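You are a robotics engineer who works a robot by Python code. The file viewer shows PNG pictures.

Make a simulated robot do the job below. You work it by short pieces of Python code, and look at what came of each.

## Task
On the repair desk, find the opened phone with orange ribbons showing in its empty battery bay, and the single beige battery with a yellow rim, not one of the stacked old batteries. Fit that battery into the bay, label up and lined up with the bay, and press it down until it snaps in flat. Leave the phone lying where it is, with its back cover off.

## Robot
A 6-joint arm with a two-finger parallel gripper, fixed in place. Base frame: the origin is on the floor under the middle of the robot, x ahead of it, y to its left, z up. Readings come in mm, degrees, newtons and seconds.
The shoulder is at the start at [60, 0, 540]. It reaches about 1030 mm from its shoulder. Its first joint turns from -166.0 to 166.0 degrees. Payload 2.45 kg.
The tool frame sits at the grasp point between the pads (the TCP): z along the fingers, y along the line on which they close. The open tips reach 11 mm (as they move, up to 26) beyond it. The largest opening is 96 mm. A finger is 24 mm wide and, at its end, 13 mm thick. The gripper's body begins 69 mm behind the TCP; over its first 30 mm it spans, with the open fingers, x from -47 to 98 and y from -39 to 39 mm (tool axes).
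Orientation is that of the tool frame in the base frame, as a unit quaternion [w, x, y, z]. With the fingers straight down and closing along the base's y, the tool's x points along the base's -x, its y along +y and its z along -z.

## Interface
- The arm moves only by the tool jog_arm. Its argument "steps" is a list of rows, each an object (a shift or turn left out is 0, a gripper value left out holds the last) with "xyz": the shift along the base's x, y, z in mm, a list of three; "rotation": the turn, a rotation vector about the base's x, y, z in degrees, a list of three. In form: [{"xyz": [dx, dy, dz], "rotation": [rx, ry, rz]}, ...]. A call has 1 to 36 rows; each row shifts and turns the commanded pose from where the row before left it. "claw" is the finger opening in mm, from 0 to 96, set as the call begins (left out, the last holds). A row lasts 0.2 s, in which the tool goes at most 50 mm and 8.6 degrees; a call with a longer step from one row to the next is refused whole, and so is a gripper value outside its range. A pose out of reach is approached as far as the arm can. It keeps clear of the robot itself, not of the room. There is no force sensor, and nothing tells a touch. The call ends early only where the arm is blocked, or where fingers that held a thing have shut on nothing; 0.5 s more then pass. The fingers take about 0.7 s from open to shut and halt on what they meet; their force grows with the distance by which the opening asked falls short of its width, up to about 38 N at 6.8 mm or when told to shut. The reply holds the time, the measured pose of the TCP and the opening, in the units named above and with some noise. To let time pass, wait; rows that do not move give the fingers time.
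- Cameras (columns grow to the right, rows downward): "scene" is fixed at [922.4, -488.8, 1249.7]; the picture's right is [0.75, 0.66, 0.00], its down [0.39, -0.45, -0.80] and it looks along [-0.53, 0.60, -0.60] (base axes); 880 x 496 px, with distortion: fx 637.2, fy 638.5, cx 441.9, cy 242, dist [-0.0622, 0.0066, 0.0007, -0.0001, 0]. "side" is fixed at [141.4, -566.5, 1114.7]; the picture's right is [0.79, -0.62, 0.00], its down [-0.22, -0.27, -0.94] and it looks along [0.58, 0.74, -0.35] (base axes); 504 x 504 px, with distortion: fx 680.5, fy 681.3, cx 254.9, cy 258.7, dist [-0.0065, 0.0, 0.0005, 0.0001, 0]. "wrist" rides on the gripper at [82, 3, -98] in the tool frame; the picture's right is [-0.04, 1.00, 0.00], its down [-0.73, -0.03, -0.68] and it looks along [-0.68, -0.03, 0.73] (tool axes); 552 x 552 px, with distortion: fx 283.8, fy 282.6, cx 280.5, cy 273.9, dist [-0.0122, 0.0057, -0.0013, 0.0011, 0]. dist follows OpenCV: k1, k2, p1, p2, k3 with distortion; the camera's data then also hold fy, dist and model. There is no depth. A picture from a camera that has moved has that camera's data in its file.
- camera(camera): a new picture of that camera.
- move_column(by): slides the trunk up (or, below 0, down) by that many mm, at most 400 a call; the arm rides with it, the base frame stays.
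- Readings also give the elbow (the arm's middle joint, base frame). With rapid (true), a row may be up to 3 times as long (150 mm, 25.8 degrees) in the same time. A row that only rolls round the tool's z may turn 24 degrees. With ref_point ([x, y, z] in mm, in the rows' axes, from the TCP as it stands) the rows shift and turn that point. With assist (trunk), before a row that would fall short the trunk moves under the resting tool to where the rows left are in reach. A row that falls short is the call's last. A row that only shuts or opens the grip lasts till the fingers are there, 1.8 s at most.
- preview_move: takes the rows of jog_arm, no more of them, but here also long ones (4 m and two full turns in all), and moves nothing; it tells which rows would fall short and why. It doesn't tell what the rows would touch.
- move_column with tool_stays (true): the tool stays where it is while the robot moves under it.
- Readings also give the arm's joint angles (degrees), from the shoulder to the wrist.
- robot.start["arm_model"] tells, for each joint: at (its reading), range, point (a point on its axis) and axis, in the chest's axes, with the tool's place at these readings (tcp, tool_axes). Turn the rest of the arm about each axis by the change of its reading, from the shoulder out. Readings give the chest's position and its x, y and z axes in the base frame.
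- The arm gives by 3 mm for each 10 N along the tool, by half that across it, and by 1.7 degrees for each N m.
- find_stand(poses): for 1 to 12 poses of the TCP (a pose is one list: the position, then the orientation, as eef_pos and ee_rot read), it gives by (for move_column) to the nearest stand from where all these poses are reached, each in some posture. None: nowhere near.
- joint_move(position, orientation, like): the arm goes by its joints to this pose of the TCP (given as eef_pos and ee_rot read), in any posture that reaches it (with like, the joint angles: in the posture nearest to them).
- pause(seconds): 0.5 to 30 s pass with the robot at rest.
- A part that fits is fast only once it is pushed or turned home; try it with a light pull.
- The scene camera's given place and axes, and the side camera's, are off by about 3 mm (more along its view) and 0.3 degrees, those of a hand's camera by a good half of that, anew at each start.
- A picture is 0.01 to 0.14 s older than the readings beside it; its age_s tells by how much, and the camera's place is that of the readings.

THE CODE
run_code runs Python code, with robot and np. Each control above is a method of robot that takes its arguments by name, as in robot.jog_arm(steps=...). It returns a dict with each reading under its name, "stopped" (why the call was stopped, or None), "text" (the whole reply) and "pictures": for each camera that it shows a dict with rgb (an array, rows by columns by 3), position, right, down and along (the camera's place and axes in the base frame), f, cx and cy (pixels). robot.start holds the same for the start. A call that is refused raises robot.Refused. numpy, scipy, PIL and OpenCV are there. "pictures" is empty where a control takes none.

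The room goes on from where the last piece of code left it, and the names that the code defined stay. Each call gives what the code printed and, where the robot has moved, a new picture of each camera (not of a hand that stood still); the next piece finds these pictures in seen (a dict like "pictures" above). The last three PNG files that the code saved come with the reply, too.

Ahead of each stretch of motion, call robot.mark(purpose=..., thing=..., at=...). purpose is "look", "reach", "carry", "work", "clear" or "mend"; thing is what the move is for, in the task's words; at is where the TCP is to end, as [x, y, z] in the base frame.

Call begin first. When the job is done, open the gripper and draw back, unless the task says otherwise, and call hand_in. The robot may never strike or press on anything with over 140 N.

Request:
begin()

```text
The code runs in /workdir/runs/start0.
time: 0.0
eef_pos: [482.3, 102.9, 918.6]
ee_rot: [0.0, 0.001, 1.0, -0.001]
grip_width: 96.1
joint angles: [-13.6, 8.7, 0.0, 56.8, 0.0, 114.5, 13.7]
elbow: [159.7, 23.2, 943.6]
trunk travel left (down, up): [-75.0, 75.0]
chest position: [0.7, 0.1, 541.3]
chest axes: [[1.0, -0.0002, -0.0001], [0.0002, 1.0, -0.0001], [0.0001, 0.0001, 1.0]]
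at 0 s; pictures: scene, wrist, side
```

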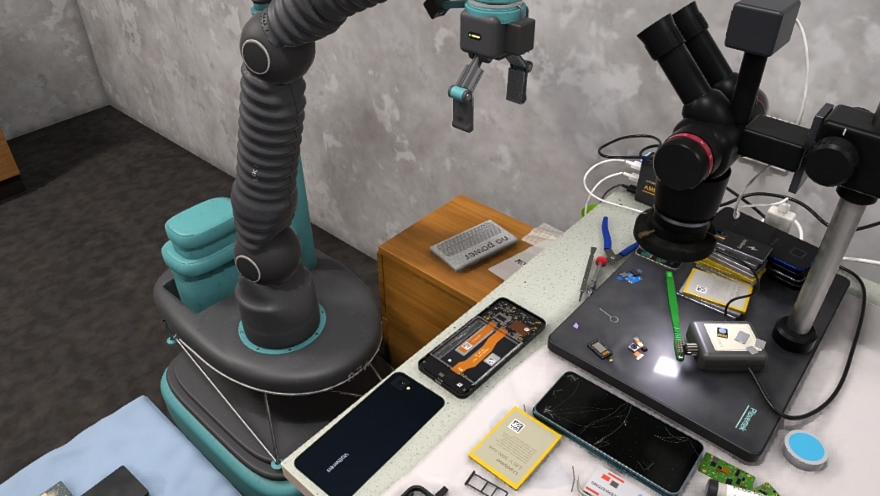

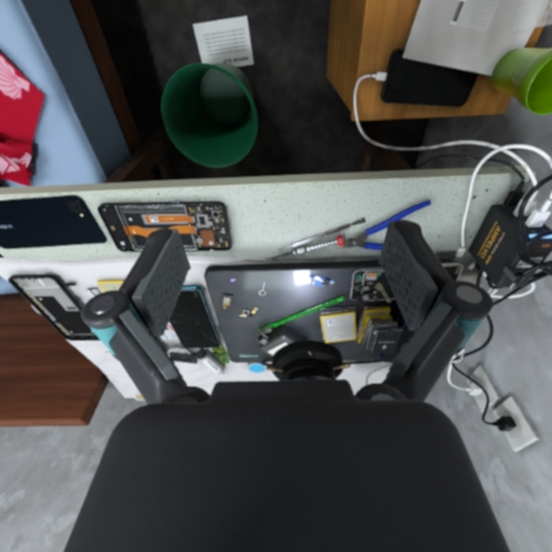

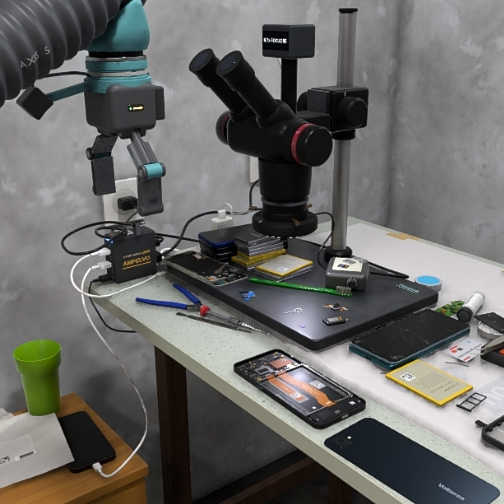

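```python
import cv2
from PIL import Image
print(robot.start.keys())
print(robot.start['arm_model'])
P0=robot.start['pictures']
for k,v in P0.items():
    print(k,{a:b for a,b in v.items() if a!='rgb'})
def crop(p,x0,y0,x1,y1,s,name,grid=10):
    im=p['rgb'][y0:y1,x0:x1]
    im=cv2.resize(np.ascontiguousarray(im),None,fx=s,fy=s,interpolation=cv2.INTER_CUBIC)
    if grid:
        for x in range((x0+grid-1)//grid*grid,x1,grid):
            X=int((x-x0+.5)*s); cv2.line(im,(X,0),(X,6),(255,0,0),1); cv2.putText(im,str(x),(X-12,18),0,.35,(255,0,0),1)
        for y in range((y0+grid-1)//grid*grid,y1,grid):
            Y=int((y-y0+.5)*s); cv2.line(im,(0,Y),(6,Y),(255,0,0),1); cv2.putText(im,str(y),(8,Y+4),0,.35,(255,0,0),1)
    Image.fromarray(im).save(name)
crop(P0['scene'],400,285,580,496,5,'a.png')
crop(P0['side'],220,335,380,440,7,'b.png')
crop(P0['wrist'],85,185,245,265,7,'c.png')
```

```text
dict_keys(['stopped', 'text', 'time', 'eef_pos', 'ee_rot', 'grip_width', 'joint angles', 'elbow', 'trunk travel left (down, up)', 'chest position', 'chest axes', 'pictures', 'arm_model'])
{'at': [-13.63, 8.66, 0.0, 56.77, 0.02, 114.54, 13.75], 'range': [[-164.0, 164.0], [-84.0, 118.0], [0.0, 0.0], [2.0, 147.0], [-164.0, 164.0], [-115.0, 115.0], [-172.0, 172.0]], 'point': [[60.0, 0.0, -174.9], [60.0, -0.1, 0.1], [78.2, 4.3, 123.5], [159.3, 24.0, 405.3], [251.7, 46.4, 492.8], [482.5, 102.3, 601.4], [482.5, 102.4, 531.4]], 'axis': [[0.0001, 0.0001, -1.0], [-0.2356, 0.9718, 0.0001], [0.0, 0.0, 0.0], [-0.2356, 0.9718, 0.0001], [0.8838, 0.2143, 0.4159], [-0.2358, 0.9718, 0.0005], [0.0006, 0.0006, -1.0]], 'slides': [False, False, False, False, False, False, False], 'tcp': [482.6, 102.5, 379.8], 'tool_axes': [[-1.0, 0.0019, -0.0006], [0.0019, 1.0, 0.0006], [0.0006, 0.0006, -1.0]]}
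scene {'position': array([ 922.4, -488.8, 1249.7]), 'right': array([0.7527, 0.6584, 0.    ]), 'down': array([ 0.3927, -0.449 , -0.8026]), 'along': array([-0.5284,  0.6041, -0.5965]), 'f': 637.2, 'cx': 441.9, 'cy': 242.0, 'fy': 638.5, 'dist': array([-0.0622,  0.0066,  0.0007, -0.0001,  0.    ]), 'model': 'radial', 'age_s': 0.086}
wrist {'position': array([ 400.7,  105.9, 1019.1]), 'right': array([ 4.140e-02,  9.991e-01, -4.000e-04]), 'down': array([ 0.7332, -0.0301,  0.6793]), 'along': array([ 0.6787, -0.0284, -0.7338]), 'f': 283.8, 'cx': 280.5, 'cy': 273.9, 'fy': 282.6, 'dist': array([-0.0122,  0.0057, -0.0013,  0.0011,  0.    ]), 'model': 'radial', 'age_s': 0.037}
side {'position': array([ 141.4, -566.5, 1114.7]), 'right': array([ 0.7857, -0.6186,  0.    ]), 'down': array([-0.2151, -0.2731, -0.9376]), 'along': array([ 0.58  ,  0.7367, -0.3477]), 'f': 680.5, 'cx': 254.9, 'cy': 258.7, 'fy': 681.3, 'dist': array([-0.0065,  0.    ,  0.0005,  0.0001,  0.    ]), 'model': 'radial', 'age_s': 0.12}
at 0 s; pictures: a.png, b.png, c.png
```

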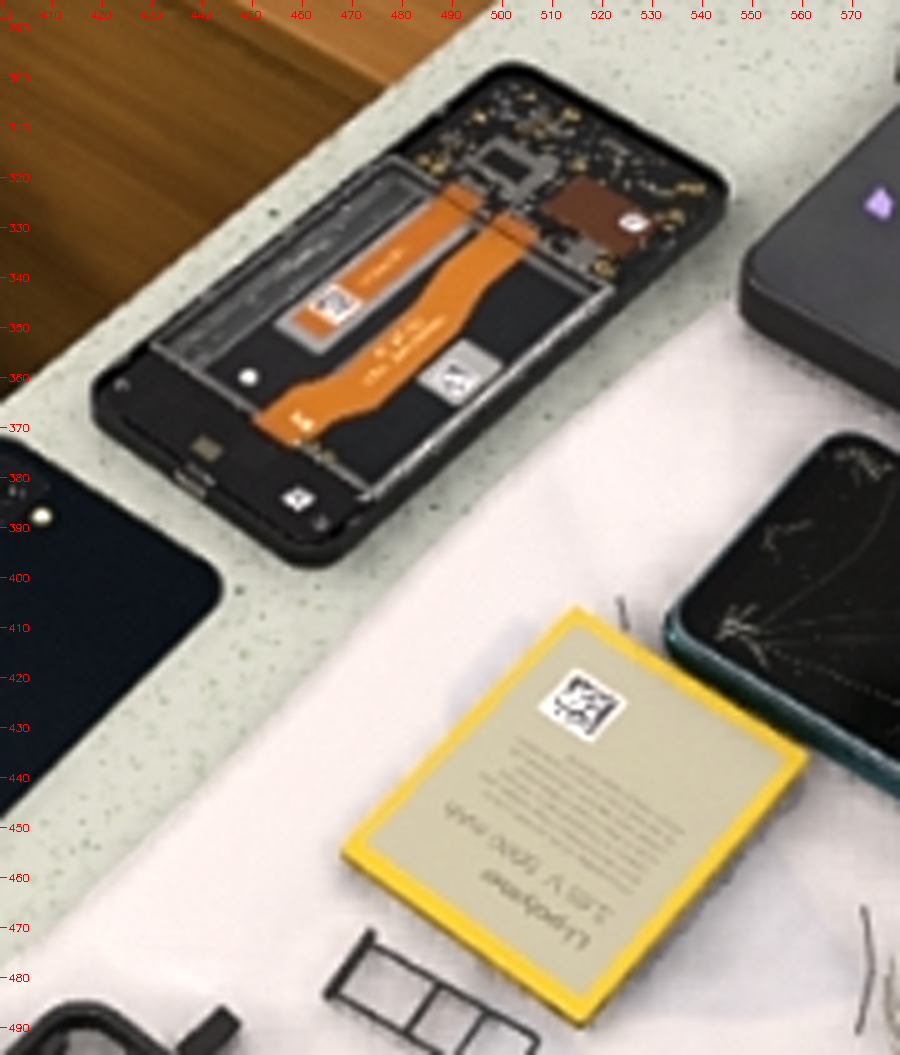

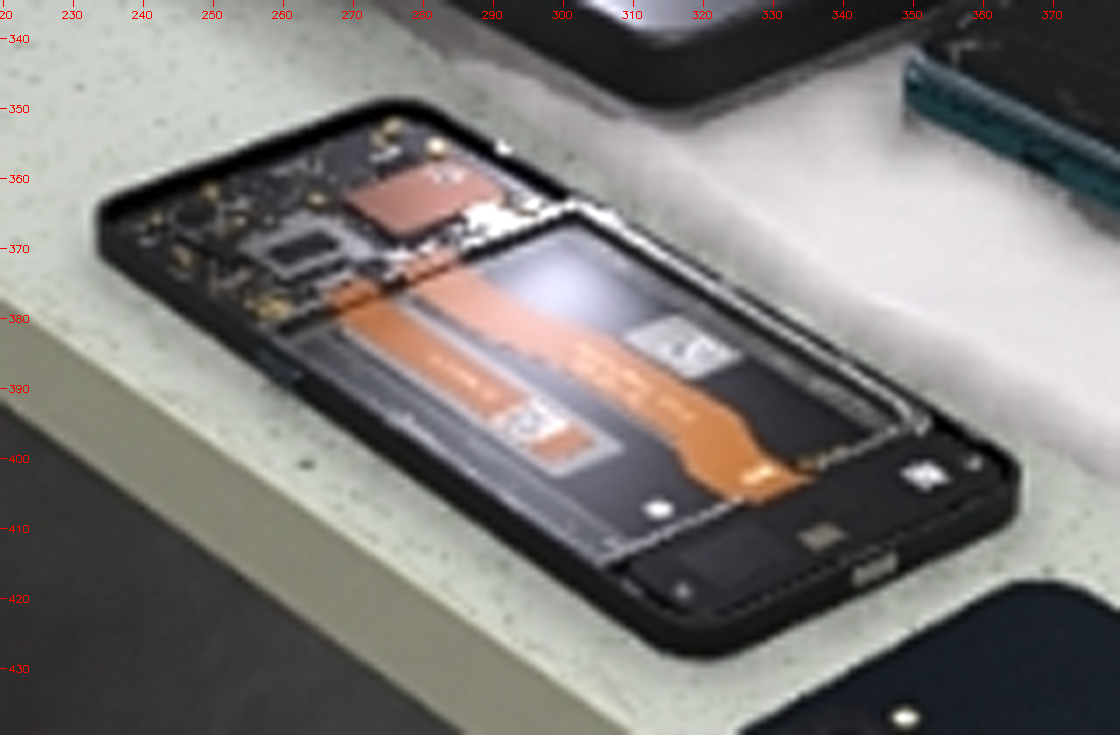

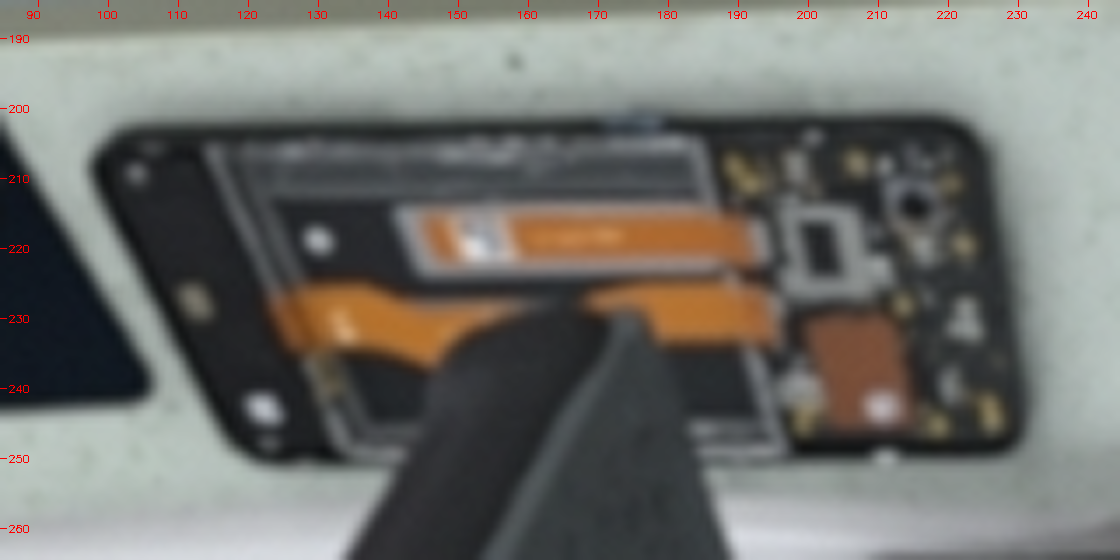

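```python
def grab(cam,n=6):
    ps=[robot.camera(camera=cam)['pictures'][cam] for i in range(n)]
    p=dict(ps[-1]); 
    p['rgbf']=np.mean([q['rgb'].astype(float) for q in ps],0)
    p['rgb']=p['rgbf'].round().astype(np.uint8)
    for k in ['position','right','down','along']:
        p[k]=np.mean([q[k] for q in ps],0)
    return p
S0=grab('scene',8); D0=grab('side',8); W0=grab('wrist',8)
def Km(p): return np.array([[p['f'],0,p['cx']],[0,p['fy'],p['cy']],[0,0,1.]])
def Rm(p):
    R=np.array([p['right'],p['down'],p['along']]); u,s,vt=np.linalg.svd(R); return u@vt
def ray(p,uv):
    n=cv2.undistortPoints(np.array([[uv]],float),Km(p),np.array(p['dist'],float))[0,0]
    d=Rm(p).T@np.array([n[0],n[1],1]); return d/np.linalg.norm(d)
def proj(p,X):
    X=np.atleast_2d(np.array(X,float)); Xc=(X-p['position'])@Rm(p).T
    return cv2.projectPoints(Xc,np.zeros(3),np.zeros(3),Km(p),np.array(p['dist'],float))[0][:,0]
def onz(p,uv,z):
    d=ray(p,uv); return p['position']+d*(z-p['position'][2])/d[2]
def tri(obs):
    A=np.zeros((3,3));b=np.zeros(3)
    for p,uv in obs:
        d=ray(p,uv); M=np.eye(3)-np.outer(d,d); A+=M; b+=M@p['position']
    X=np.linalg.solve(A,b)
    return X,[ (proj(p,X)[0]-uv).round(1) for p,uv in obs]
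np.set_printoptions(precision=2,suppress=True,linewidth=150)
crop(D0,375,345,495,425,9,'a.png')
crop(S0,455,395,585,496,8,'b.png')
crop(S0,410,290,555,405,8,'c.png')
```

```text
at 0 s; pictures: a.png, b.png, c.png
```

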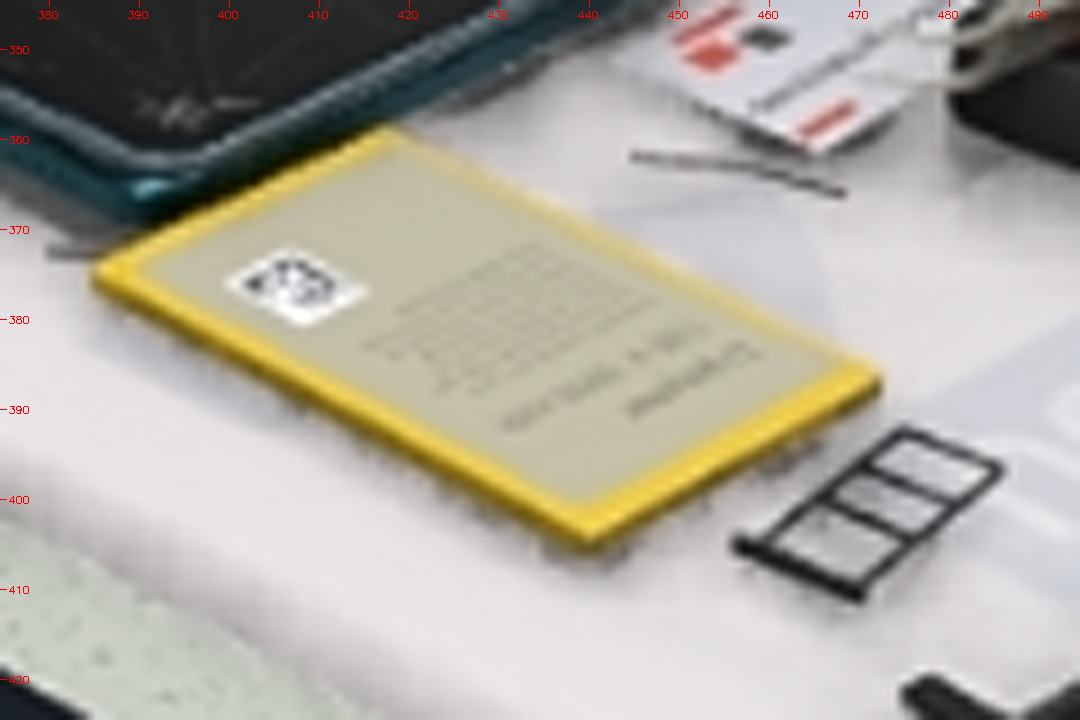

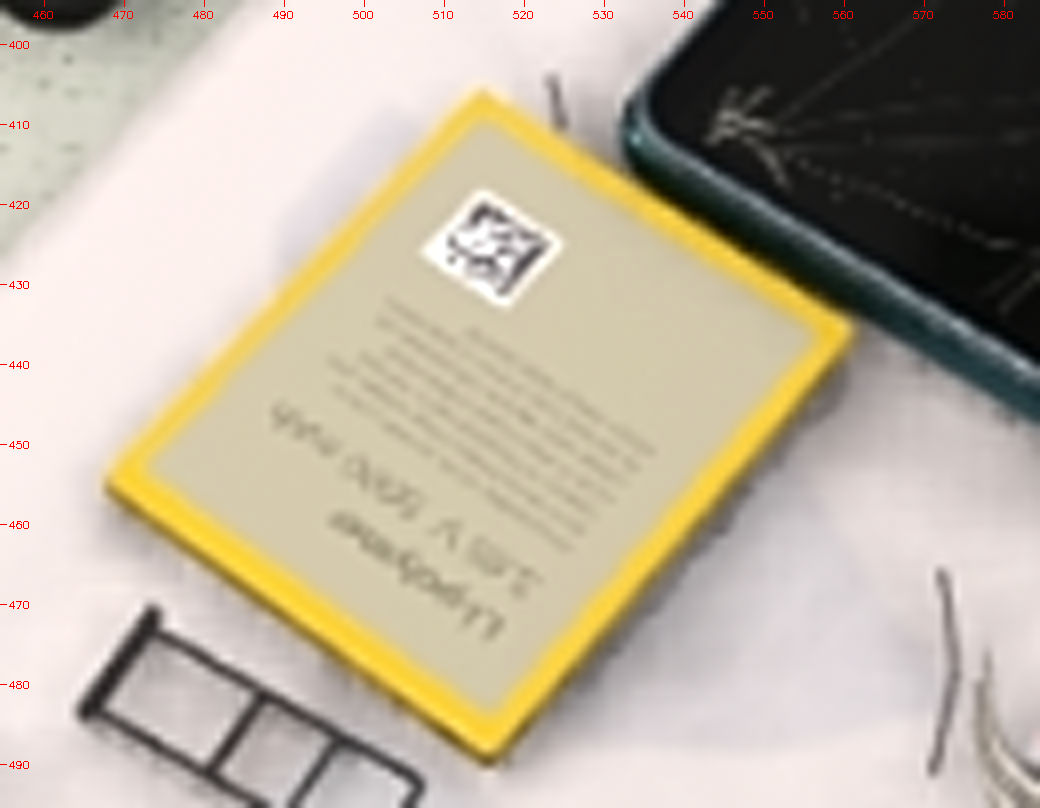

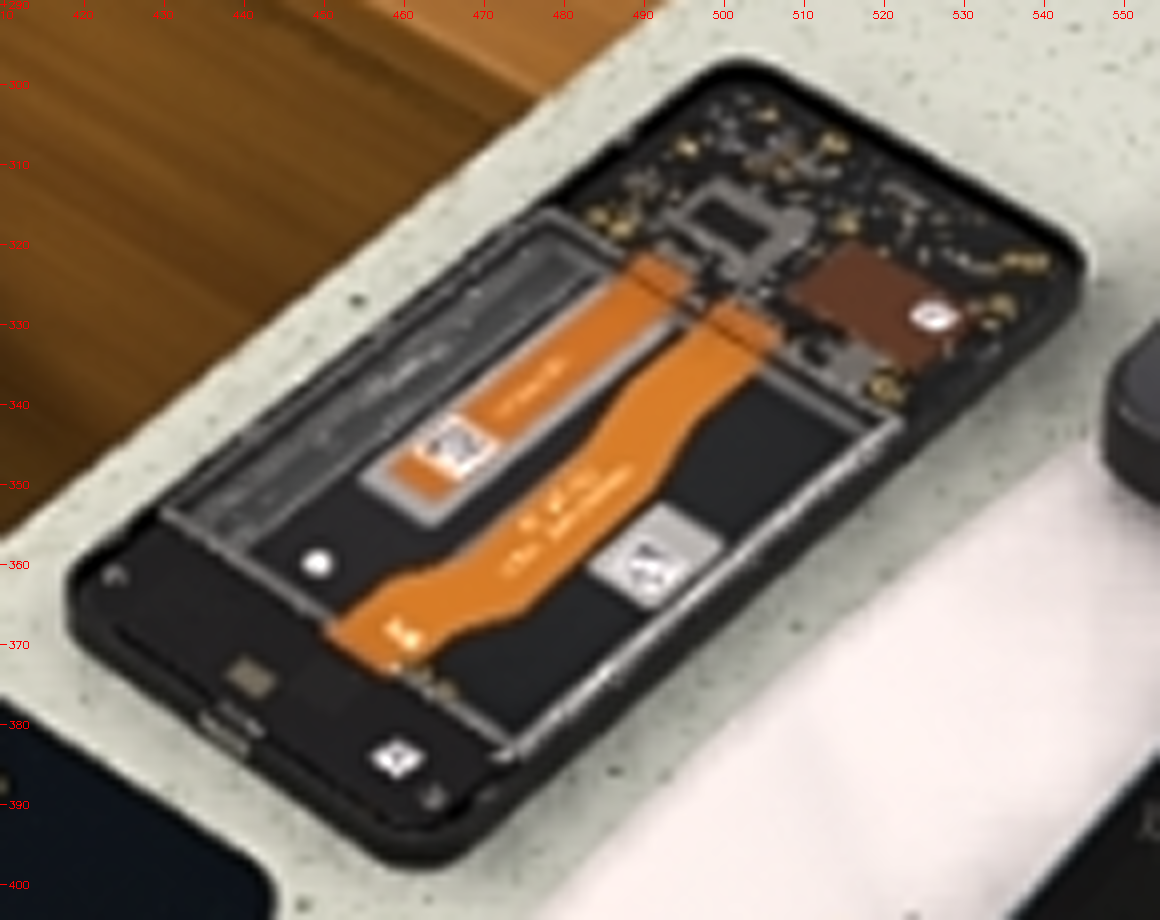

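```python
pts={
'A':[(S0,(514.75,405.4)),(D0,(384.5,374.5))],
'B':[(S0,(561.75,435.1)),(D0,(417.3,358.2))],
'C':[(S0,(515.6,489.5)),(D0,(472.5,386.2))],
'D':[(S0,(467.4,454.75)),(D0,(440.05,404.3))],
'dot':[(S0,(449.1,359.9)),(D0,(220+659/7-.5,335+509/7-.5)),(W0,(85+318/7-.5,185+240/7-.5))],
'qrsmall':[(S0,(459.1,384.25)),(D0,(220+925/7-.5,335+474/7-.5)),(W0,(85+263/7-.5,185+409/7-.5))],
'screw1':[(S0,(423.9,361.3)),(D0,(220+683/7-.5,335+590/7-.5)),(W0,(85+136/7-.5,185+173/7-.5))],
'gold':[(S0,(441,374.2)),(D0,(220+821/7-.5,335+537/7-.5)),(W0,(85+195/7-.5,185+301/7-.5))],
'cop':[(S0,(526.1,329.0)),(D0,(220+449/7-.5,335+176/7-.5)),(W0,(85+882/7-.5,185+407/7-.5))],
'chip':[(S0,(500.5,317.4)),(D0,(220+304/7-.5,335+248/7-.5)),(W0,(85+822/7-.5,185+249/7-.5))],
'speck':[(S0,(454.1,327.0)),(D0,(220+306/7-.5,335+464/7-.5)),(W0,(85+516/7-.5,185+61/7-.5))],
'bay1':[(S0,(478.1,315.4)),(W0,(85+698/7-.5,185+137/7-.5))],
'bay2':[(S0,(522.4,342.3)),(D0,(220+575/7-.5,335+199/7-.5)),(W0,(85+787/7-.5,185+455/7-.5))],
'bay3':[(S0,(473.25,384.5)),(D0,(220+930/7-.5,335+422/7-.5)),(W0,(85+343/7-.5,185+459/7-.5))],
'bay4':[(S0,(429.5,353.75)),(D0,(220+603/7-.5,335+562/7-.5)),(W0,(85+205/7-.5,185+146/7-.5))],
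'sim1':[(S0,(455+153/8-.5,395+607/8-.5)),(D0,(375+735/9-.5,345+543/9-.5))],
'sim2':[(S0,(455+85/8-.5,395+715/8-.5)),(D0,(375+862/9-.5,345+597/9-.5))],
'wire1':[(S0,(455+942/8-.5,395+568/8-.5)),(D0,(375+632/9-.5,345+157/9-.5))],
'wire2':[(S0,(455+934/8-.5,395+773/8-.5)),(D0,(375+845/9-.5,345+193/9-.5))],
'wire3':[(S0,(455+552/8-.5,395+76/8-.5)),(D0,(375+48/9-.5,345+253/9-.5))],
}
T={}
for k,o in pts.items():
    X,r=tri(o); T[k]=X; print(k,X,r, tri(o[:2])[0])
for a,b in ['AB','BC','CD','DA']: d=T[b]-T[a]; print(a,b,np.linalg.norm(d),np.degrees(np.arctan2(d[1],d[0])))
for a,b in ['12','23','34','41']: d=T['bay'+b]-T['bay'+a]; print(a,b,np.linalg.norm(d),np.degrees(np.arctan2(d[1],d[0])))
```

```text
A [ 693.59 -110.26  710.84] [array([-0.1,  0.2]), array([-0.1, -0.1])] [ 693.59 -110.26  710.84]
B [ 752.42 -110.65  712.48] [array([-0. ,  0.1]), array([-0., -0.])] [ 752.42 -110.65  712.48]
C [ 752.59 -189.69  710.54] [array([-0. ,  0.1]), array([-0.1, -0.1])] [ 752.59 -189.69  710.54]
D [ 693.96 -189.59  709.83] [array([-0.1,  0.2]), array([-0.1, -0.1])] [ 693.96 -189.59  709.83]
dot [591.51 -98.74 699.83] [array([-0.5, -0.3]), array([-0.4,  0.9]), array([0.4, 1.1])] [592.38 -98.67 700.27]
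qrsmall [ 626.35 -122.37  704.39] [array([-0.6, -0.2]), array([-0.5,  0.8]), array([0.4, 1. ])] [ 627.18 -122.34  704.92]
screw1 [ 573.82 -122.83  704.63] [array([-0.7, -0.4]), array([-0.5,  1. ]), array([0.6, 1.3])] [ 574.88 -122.69  705.05]
gold [ 601.25 -124.57  704.12] [array([-0.8, -0.2]), array([-0.5,  0.7]), array([0.6, 1.1])] [ 602.26 -124.31  704.46]
cop [631.62  -0.66 702.95] [array([-0.1, -0.2]), array([-0.4,  0.8]), array([-0. ,  0.8])] [632.12  -1.18 703.75]
chip [595.5   -4.39 702.66] [array([-0. , -0.3]), array([-0.5,  0.9]), array([-0.,  1.])] [596.12  -5.02 703.56]
speck [558.77 -50.96 697.01] [array([-0.4, -0.5]), array([-0.3,  1. ]), array([0.4, 1.1])] [559.62 -50.93 697.42]
bay1 [571.49 -20.43 701.86] [array([-0.8,  0.1]), array([0.7, 0.5])] [571.49 -20.43 701.86]
bay2 [641.96 -22.32 703.92] [array([ 0.3, -0.4]), array([-0.5,  1. ]), array([-0.3,  0.8])] [642.34 -23.31 705.08]
bay3 [ 638.69 -111.77  704.18] [array([-0. , -0.2]), array([-0.3,  0.6]), array([-0. ,  0.5])] [ 639.03 -112.05  704.75]
bay4 [ 569.98 -108.92  703.55] [array([-0.6, -0.5]), array([-0.6,  1.3]), array([0.6, 1.6])] [ 571.21 -108.96  704.24]
sim1 [ 709.25 -199.02  708.3 ] [array([-0.3,  0.7]), array([-0.5, -0.5])] [ 709.25 -199.02  708.3 ]
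sim2 [ 712.11 -215.27  707.7 ] [array([-0.3,  0.6]), array([-0.4, -0.4])] [ 712.11 -215.27  707.7 ]
wire1 [ 778.49 -131.61  707.97] [array([-0.2,  0.6]), array([-0.4, -0.4])] [ 778.49 -131.61  707.97]
wire2 [ 792.69 -155.77  707.96] [array([-0.2,  0.4]), array([-0.2, -0.2])] [ 792.69 -155.77  707.96]
wire3 [697.82 -99.67 706.93] [array([-0.,  0.]), array([-0., -0.])] [697.82 -99.67 706.93]
A B 58.85956601049522 -0.3773369261981764
B C 79.06456670022693 -89.87778802392236
C D 58.63860342574184 179.9057485525686
D A 79.33880055742252 90.26705481884366
1 2 70.53446135568096 -1.5427528117812408
2 3 89.5075454760941 -92.0980140382688
3 4 68.7707709412918 177.62053606820083
4 1 88.51920449047748 89.0246968457384
at 0 s; pictures: none, as the robot has not moved
```

```python
from scipy.spatial.transform import Rotation as Rot
def ortho(p,x0,x1,y0,y1,z,s=6,grid=10):
    # columns: x, rows: -y
    xs=x0+(np.arange(int((x1-x0)*s))+.5)/s; ys=y1-(np.arange(int((y1-y0)*s))+.5)/s
    X,Y=np.meshgrid(xs,ys); uv=proj(p,np.c_[X.ravel(),Y.ravel(),np.full(X.size,z)]).reshape(X.shape+(2,)).astype(np.float32)
    im=cv2.remap(p['rgb'],uv[...,0],uv[...,1],cv2.INTER_CUBIC)
    if grid:
        for x in range(int(np.ceil(x0/grid))*grid,int(x1),grid):
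            c=int((x-x0)*s); cv2.line(im,(c,0),(c,8),(255,0,0),1); cv2.putText(im,str(x),(c-12,20),0,.38,(255,0,0),1)
        for y in range(int(np.ceil(y0/grid))*grid,int(y1),grid):
            r=int((y1-y)*s); cv2.line(im,(0,r),(8,r),(255,0,0),1); cv2.putText(im,str(y),(10,r+4),0,.38,(255,0,0),1)
    return im
Image.fromarray(np.hstack([ortho(p,555,660,-145,35,704.5,5) for p in (S0,D0,W0)])).save('a.png')
Image.fromarray(np.hstack([ortho(p,640,820,-240,-70,708,4) for p in (S0,D0)])).save('b.png')
def quat(R):
    q=Rot.from_matrix(R).as_quat(); return [float(q[3]),float(q[0]),float(q[1]),float(q[2])]
def mat(q): return Rot.from_quat([q[1],q[2],q[3],q[0]]).as_matrix()
Rdown=np.diag([-1.,1,-1])
def Rz(a): return Rot.from_euler('z',a,degrees=True).as_matrix()
Rg=Rz(90)@Rdown
print(robot.find_stand(poses=[[723,-150,780]+quat(Rg),[723,-150,720]+quat(Rg),[605,-66,720]+quat(Rg),[605,-66,800]+quat(Rg)])['text'])
print(robot.preview_move(steps=[{'xyz':[123,-169,-130],'rotation':[0,0,90]},{'xyz':[118,-84,-20]},{'xyz':[0,0,-45]}])['text'])
```

```text
by: None
would fall short: row 2 (row 2: joint 5 at its end (1 is at the shoulder); short by 19.0 mm and 0.0 degrees; another posture of the arm reaches the last pose; with assist the robot looks for a place from which the rows are in reach)
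at 0 s; pictures: scene, wrist, side, a.png, b.png
```

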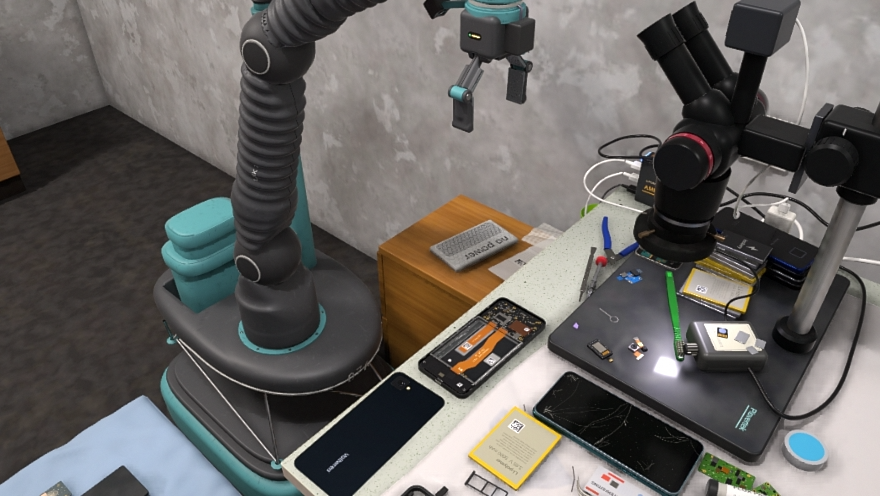

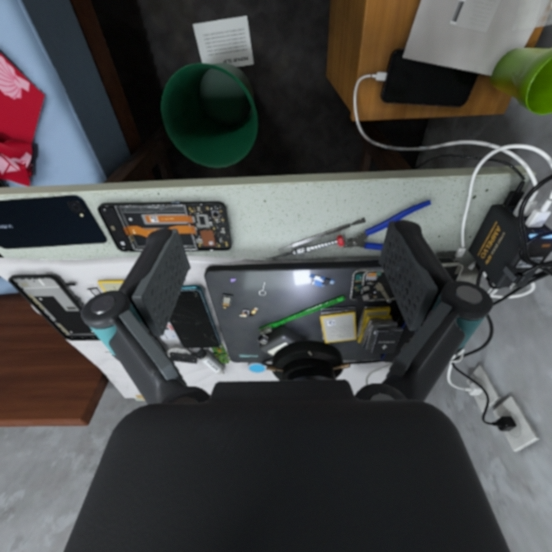

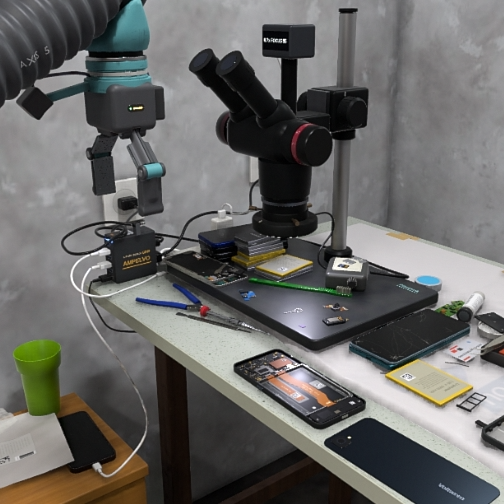

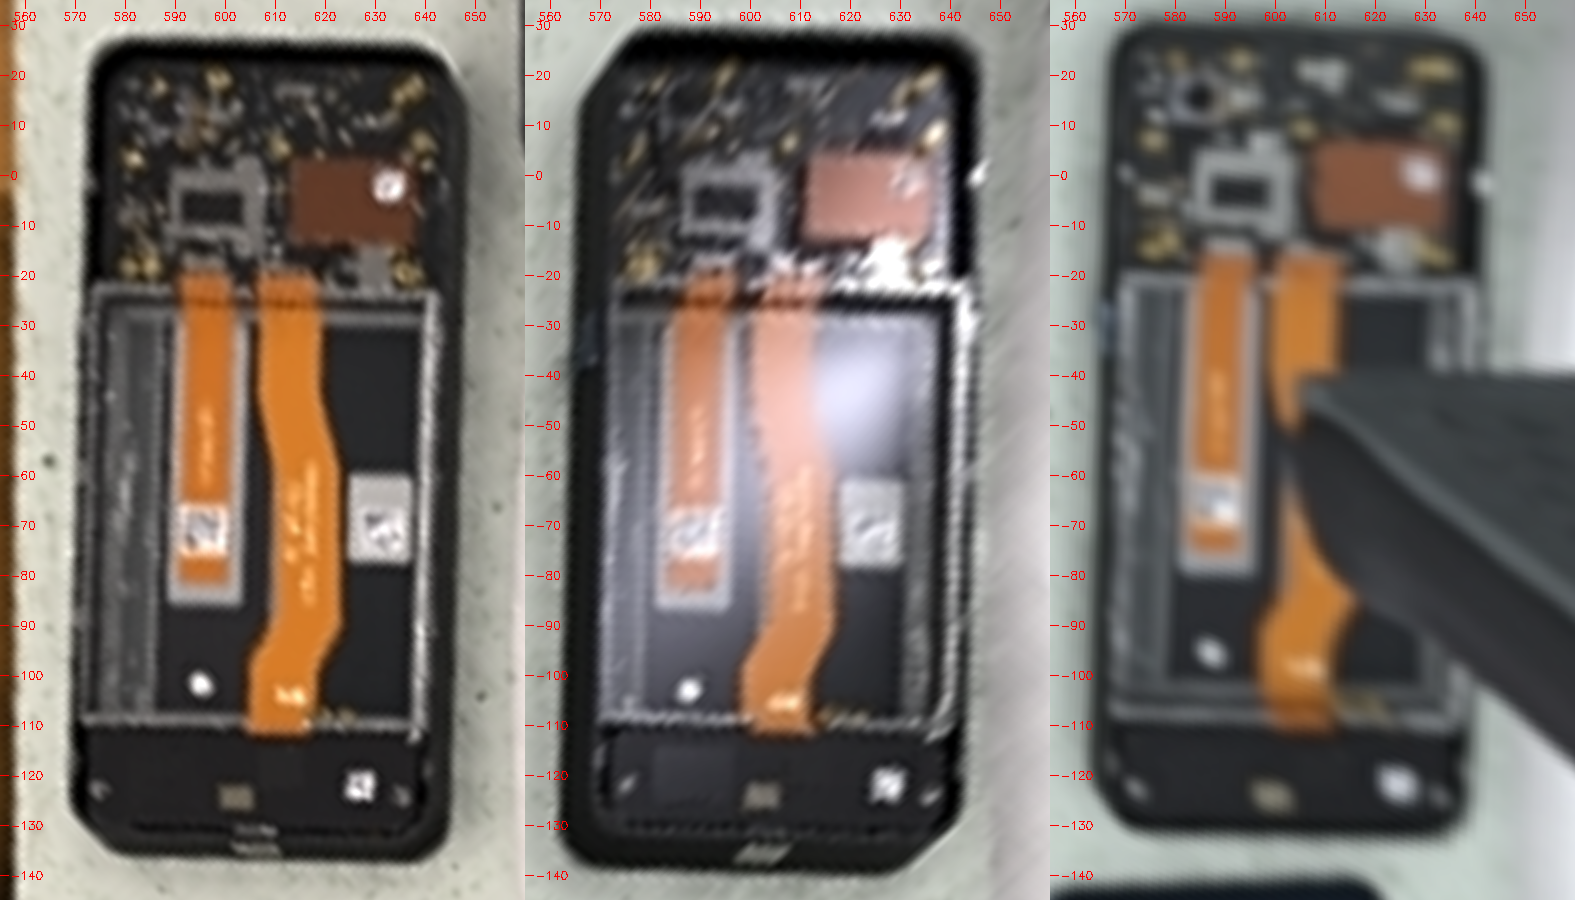

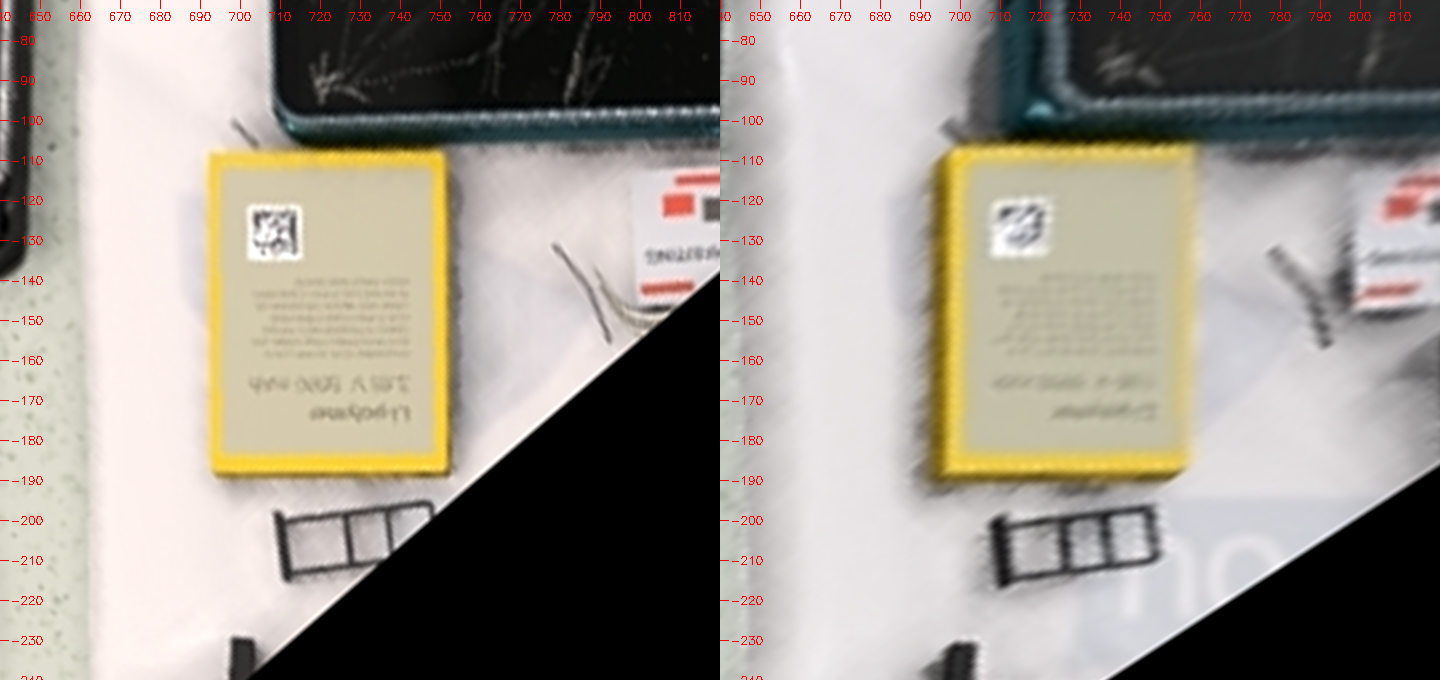

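```python
from scipy.optimize import least_squares
AM=robot.start['arm_model']
def fk(q,chest):
    R=np.eye(3); t=np.zeros(3)
    for i in range(7):
        ax=np.array(AM['axis'][i]); 
        if np.linalg.norm(ax)<.5: continue
        ax=ax/np.linalg.norm(ax); p=np.array(AM['point'][i])
        Ri=Rot.from_rotvec(ax*np.radians(q[i]-AM['at'][i])).as_matrix()
        t=t+R@(p-Ri@p); R=R@Ri
    return R@np.array(AM['tcp'])+t+chest, R@np.array(AM['tool_axes']).T
ch0=np.array(robot.start['chest position'])
def ik(p,R,dz=0):
    def f(q):
        a,b=fk(q,ch0+[0,0,dz]); return np.r_[a-p,300*Rot.from_matrix(b@R.T).as_rotvec(),q[2]]
    r=least_squares(f,[10,30,0,40,0,110,-90.]); return r.x,r.cost
print(fk(robot.start['joint angles'],ch0)[0])
for dz in (0,40,70,75):
    for p in ([723,-150,780],[723,-150,760],[723,-150,745],[723,-150,725],[605,-66,720],[605,-66,800]):
        print(dz,p,*ik(np.array(p),Rg,dz))
print(robot.find_stand(poses=[[723,-150,755]+quat(Rg),[723,-150,720]+quat(Rg),[605,-66,720]+quat(Rg),[605,-66,780]+quat(Rg)])['text'])
# microscope and other tall things
for n,o in {'eyeL':[(S0,(657,28)),(D0,(228,61))],'eyeR':[(S0,(683,12)),(D0,(202,59))],'knob':[(S0,(682,163)),(D0,(315,146))],'fingL':[(S0,(463,130)),(D0,(150,214))],'fingR':[(S0,(516,102)),(D0,(104,194))]}.items(): print(n,*tri(o))
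crop(D0,0,40,200,230,5,'a.png'); crop(S0,410,0,560,140,6,'b.png')
```

```text
[483.76 102.41 920.62]
0 [723, -150, 780] [  12.76   50.17    0.     11.45   -0.01  116.98 -102.76] 97.9288515732299
0 [723, -150, 760] [  12.76   51.49    0.     11.45   -0.01  116.61 -102.76] 10.462813597565873
0 [723, -150, 745] [  12.76   47.96    0.     20.81   -0.01  111.24 -102.76] 1.180056319964532e-23
0 [723, -150, 725] [  12.76   43.73    0.     32.19   -0.01  104.09 -102.76] 1.628066868288378e-22
0 [605, -66, 720] [  6.92  17.4   -0.    76.29  -0.01  86.32 -96.92] 6.071843218821549e-23
0 [605, -66, 800] [  6.92  19.38   0.    61.4   -0.01  99.23 -96.92] 2.760613529130302e-26
40 [723, -150, 780] [  12.76   46.42    0.     24.65   -0.01  108.94 -102.76] 3.326022579655946e-26
40 [723, -150, 760] [  12.76   43.11    0.     34.12   -0.01  102.77 -102.76] 5.653071727626049e-23
40 [723, -150, 745] [  12.76   41.7     0.     39.05   -0.01   99.26 -102.76] 7.586369998638803e-24
40 [723, -150, 725] [  12.76   40.46   -0.     44.34   -0.01   95.21 -102.76] 2.1552688320821104e-23
40 [605, -66, 720] [  6.92  17.47  -0.    82.13  -0.01  80.41 -96.92] 4.8505735709766547e-26
40 [605, -66, 800] [  6.92  17.99   0.    69.49  -0.01  92.53 -96.92] 1.9328854407092383e-25
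70 [723, -150, 780] [  12.76   42.11    0.     37.52   -0.01  100.37 -102.76] 5.897475611037965e-24
70 [723, -150, 760] [  12.76   40.72    0.     43.12   -0.01   96.17 -102.76] 1.1342976055352917e-23
70 [723, -150, 745] [  12.76   40.02   -0.     46.63   -0.01   93.36 -102.76] 4.2293161365574174e-23
70 [723, -150, 725] [  12.76   39.43    0.     50.68   -0.01   89.9  -102.76] 1.9670838249981446e-21
70 [605, -66, 720] [  6.92  17.91   0.    85.98  -0.01  76.12 -96.92] 2.0700781569209015e-21
70 [605, -66, 800] [  6.92  17.48  -0.    74.69  -0.01  87.84 -96.92] 1.2672070359905775e-23
75 [723, -150, 780] [  12.76   41.7     0.     39.05   -0.01   99.26 -102.76] 7.586369998638803e-24
75 [723, -150, 760] [  12.76   40.46   -0.     44.34   -0.01   95.21 -102.76] 2.1552688320821104e-23
75 [723, -150, 745] [  12.76   39.84    0.     47.7    -0.01   92.47 -102.76] 1.8723753009039244e-22
75 [723, -150, 725] [  12.76   39.33    0.     51.61   -0.01   89.08 -102.76] 3.1859656301872438e-21
75 [605, -66, 720] [  6.92  18.01  -0.    86.59  -0.01  75.41 -96.92] 4.244187031837854e-22
75 [605, -66, 800] [  6.92  17.44   0.    75.5   -0.01  87.07 -96.92] 4.1073645039190564e-24
by: None
eyeL [ 661.01  145.33 1046.09] [array([ 0.5, -5. ]), array([1.2, 3.9])]
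eyeR [ 662.1   206.04 1047.23] [array([ 0.3, -2.6]), array([0.6, 2.1])]
knob [743.19  71.97 945.03] [array([ 0.1, -0.7]), array([0.2, 0.5])]
fingL [485.37  49.73 904.69] [array([ 0.3, -2.1]), array([1. , 2.1])]
fingR [485.37 158.08 904.13] [array([ 0.2, -1.8]), array([0.8, 1.8])]
at 0 s; pictures: scene, wrist, side, a.png, b.png
```

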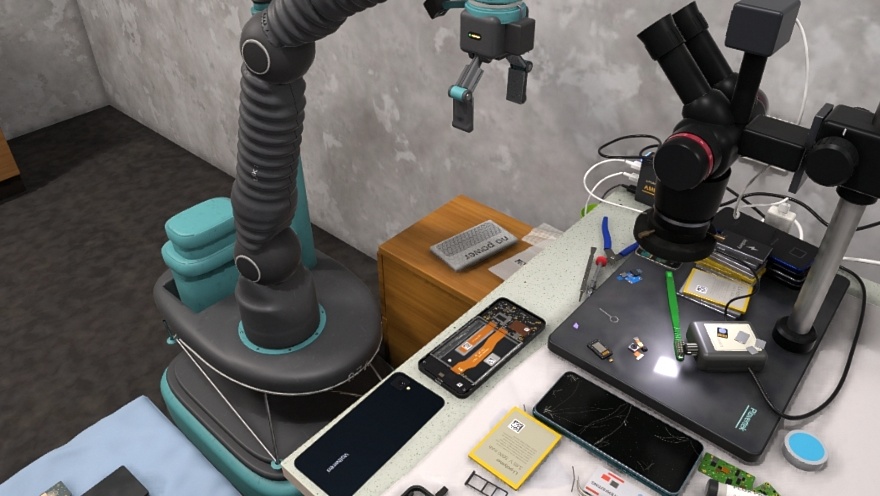

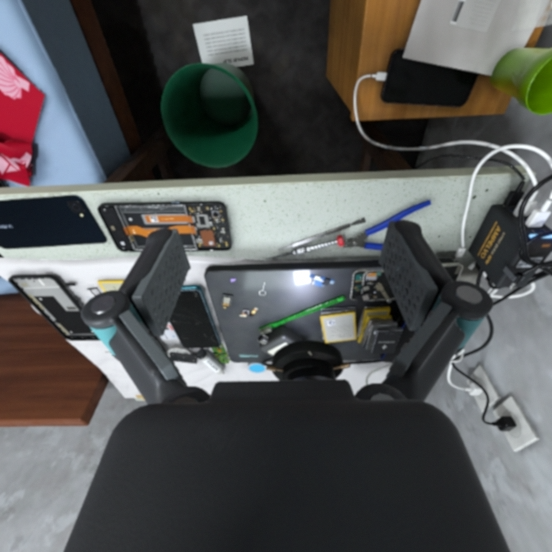

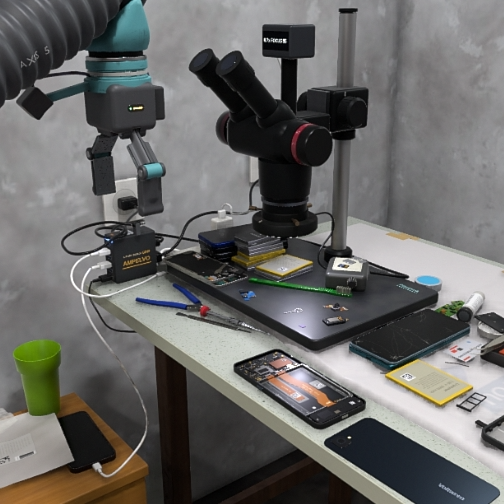

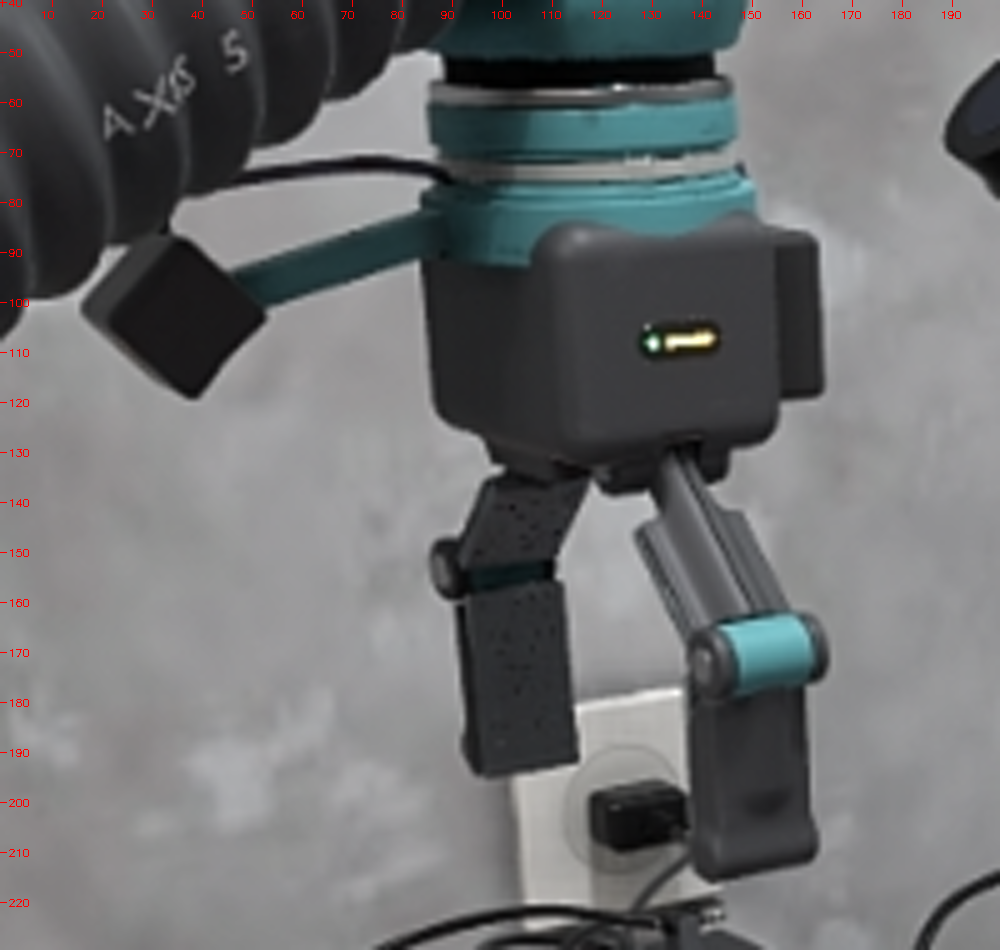

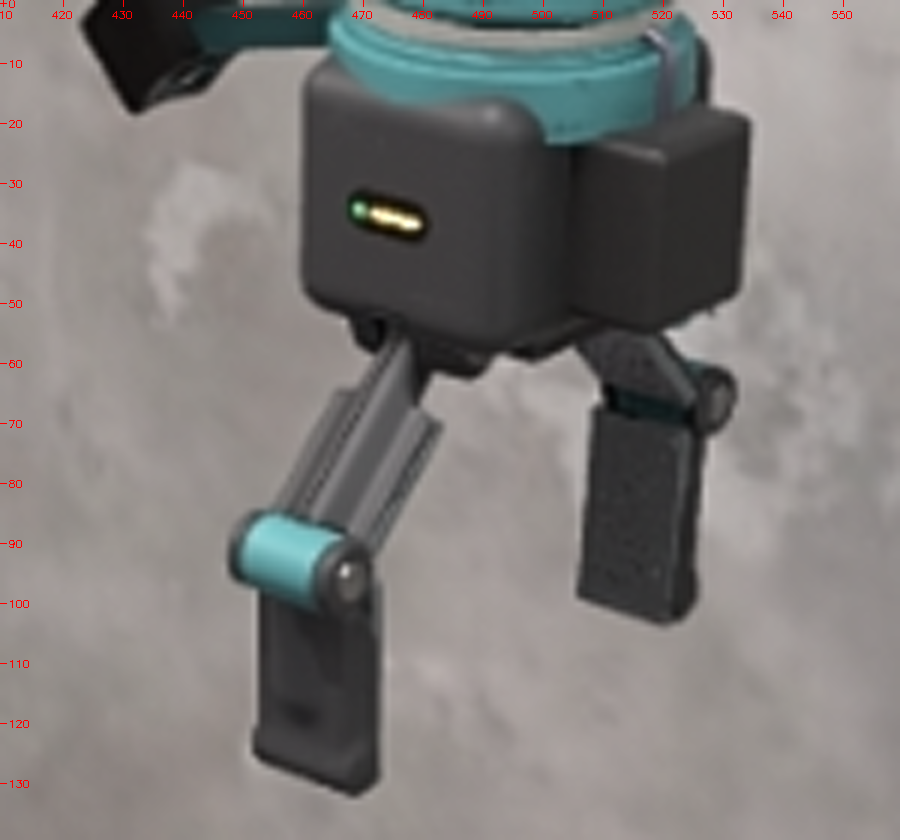

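```python
for i in range(5):
    r=robot.camera(camera='wrist'); print({k:v for k,v in r.items() if k not in('pictures','text')}, r['pictures']['wrist']['position'])
print(r['text'])
for p in ([723,-150,725],[605,-66,725],[723,-150,760]): print(robot.find_stand(poses=[p+quat(Rg)])['text'])
```

```text
{'stopped': None, 'taken': ''} [ 400.7  105.9 1019.1]
{'stopped': None, 'taken': ''} [ 400.7  105.9 1019.1]
{'stopped': None, 'taken': ''} [ 400.7  105.9 1019.1]
{'stopped': None, 'taken': ''} [ 400.7  105.9 1019.1]
{'stopped': None, 'taken': ''} [ 400.7  105.9 1019.1]
taken
by: None
by: 0.0
by: None
at 0 s; pictures: scene, wrist, side
```

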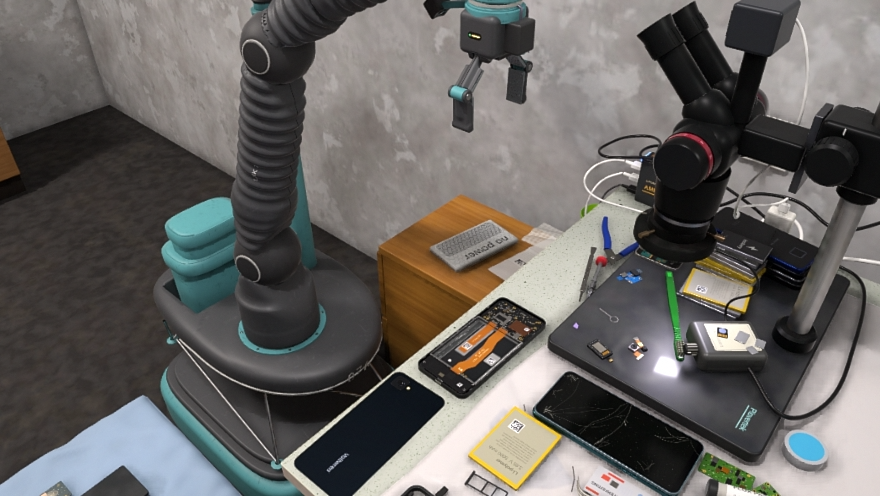

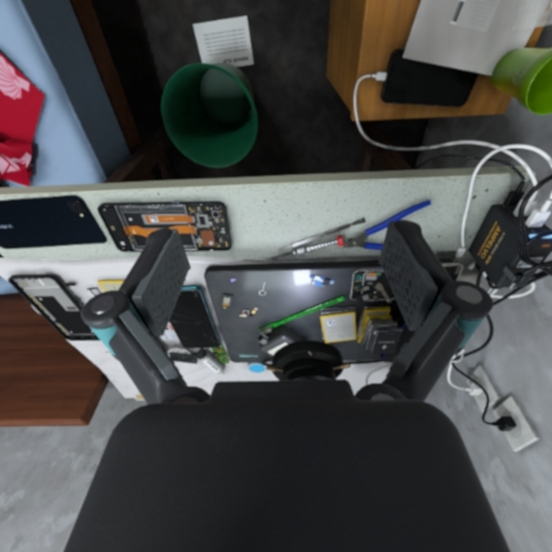

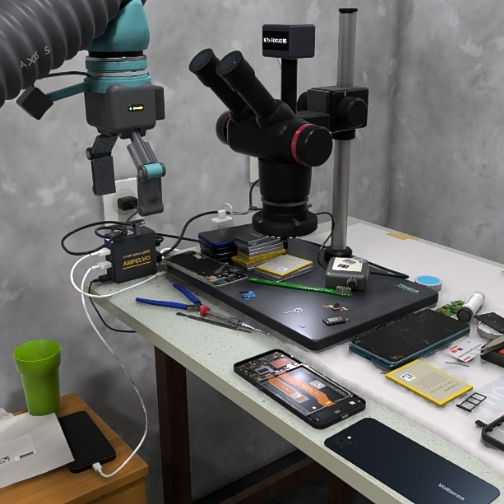

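```python
print(robot.preview_move(steps=[{'xyz':[123,-169,-140],'rotation':[0,0,90]},{'xyz':[118,-84,-35]},{'xyz':[0,0,-22]}])['text'])
print(robot.preview_move(steps=[{'xyz':[123,-169,-140],'rotation':[0,0,90]},{'xyz':[118,-84,0]}])['text'])
```

```text
every row is in reach
would fall short: row 2 (row 2: joint 5 at its end (1 is at the shoulder); short by 25.0 mm and 0.0 degrees; the last pose is in reach with the trunk moved by 50.0 mm; with assist the robot looks for a place from which the rows are in reach)
at 0 s; pictures: scene, wrist, side
```

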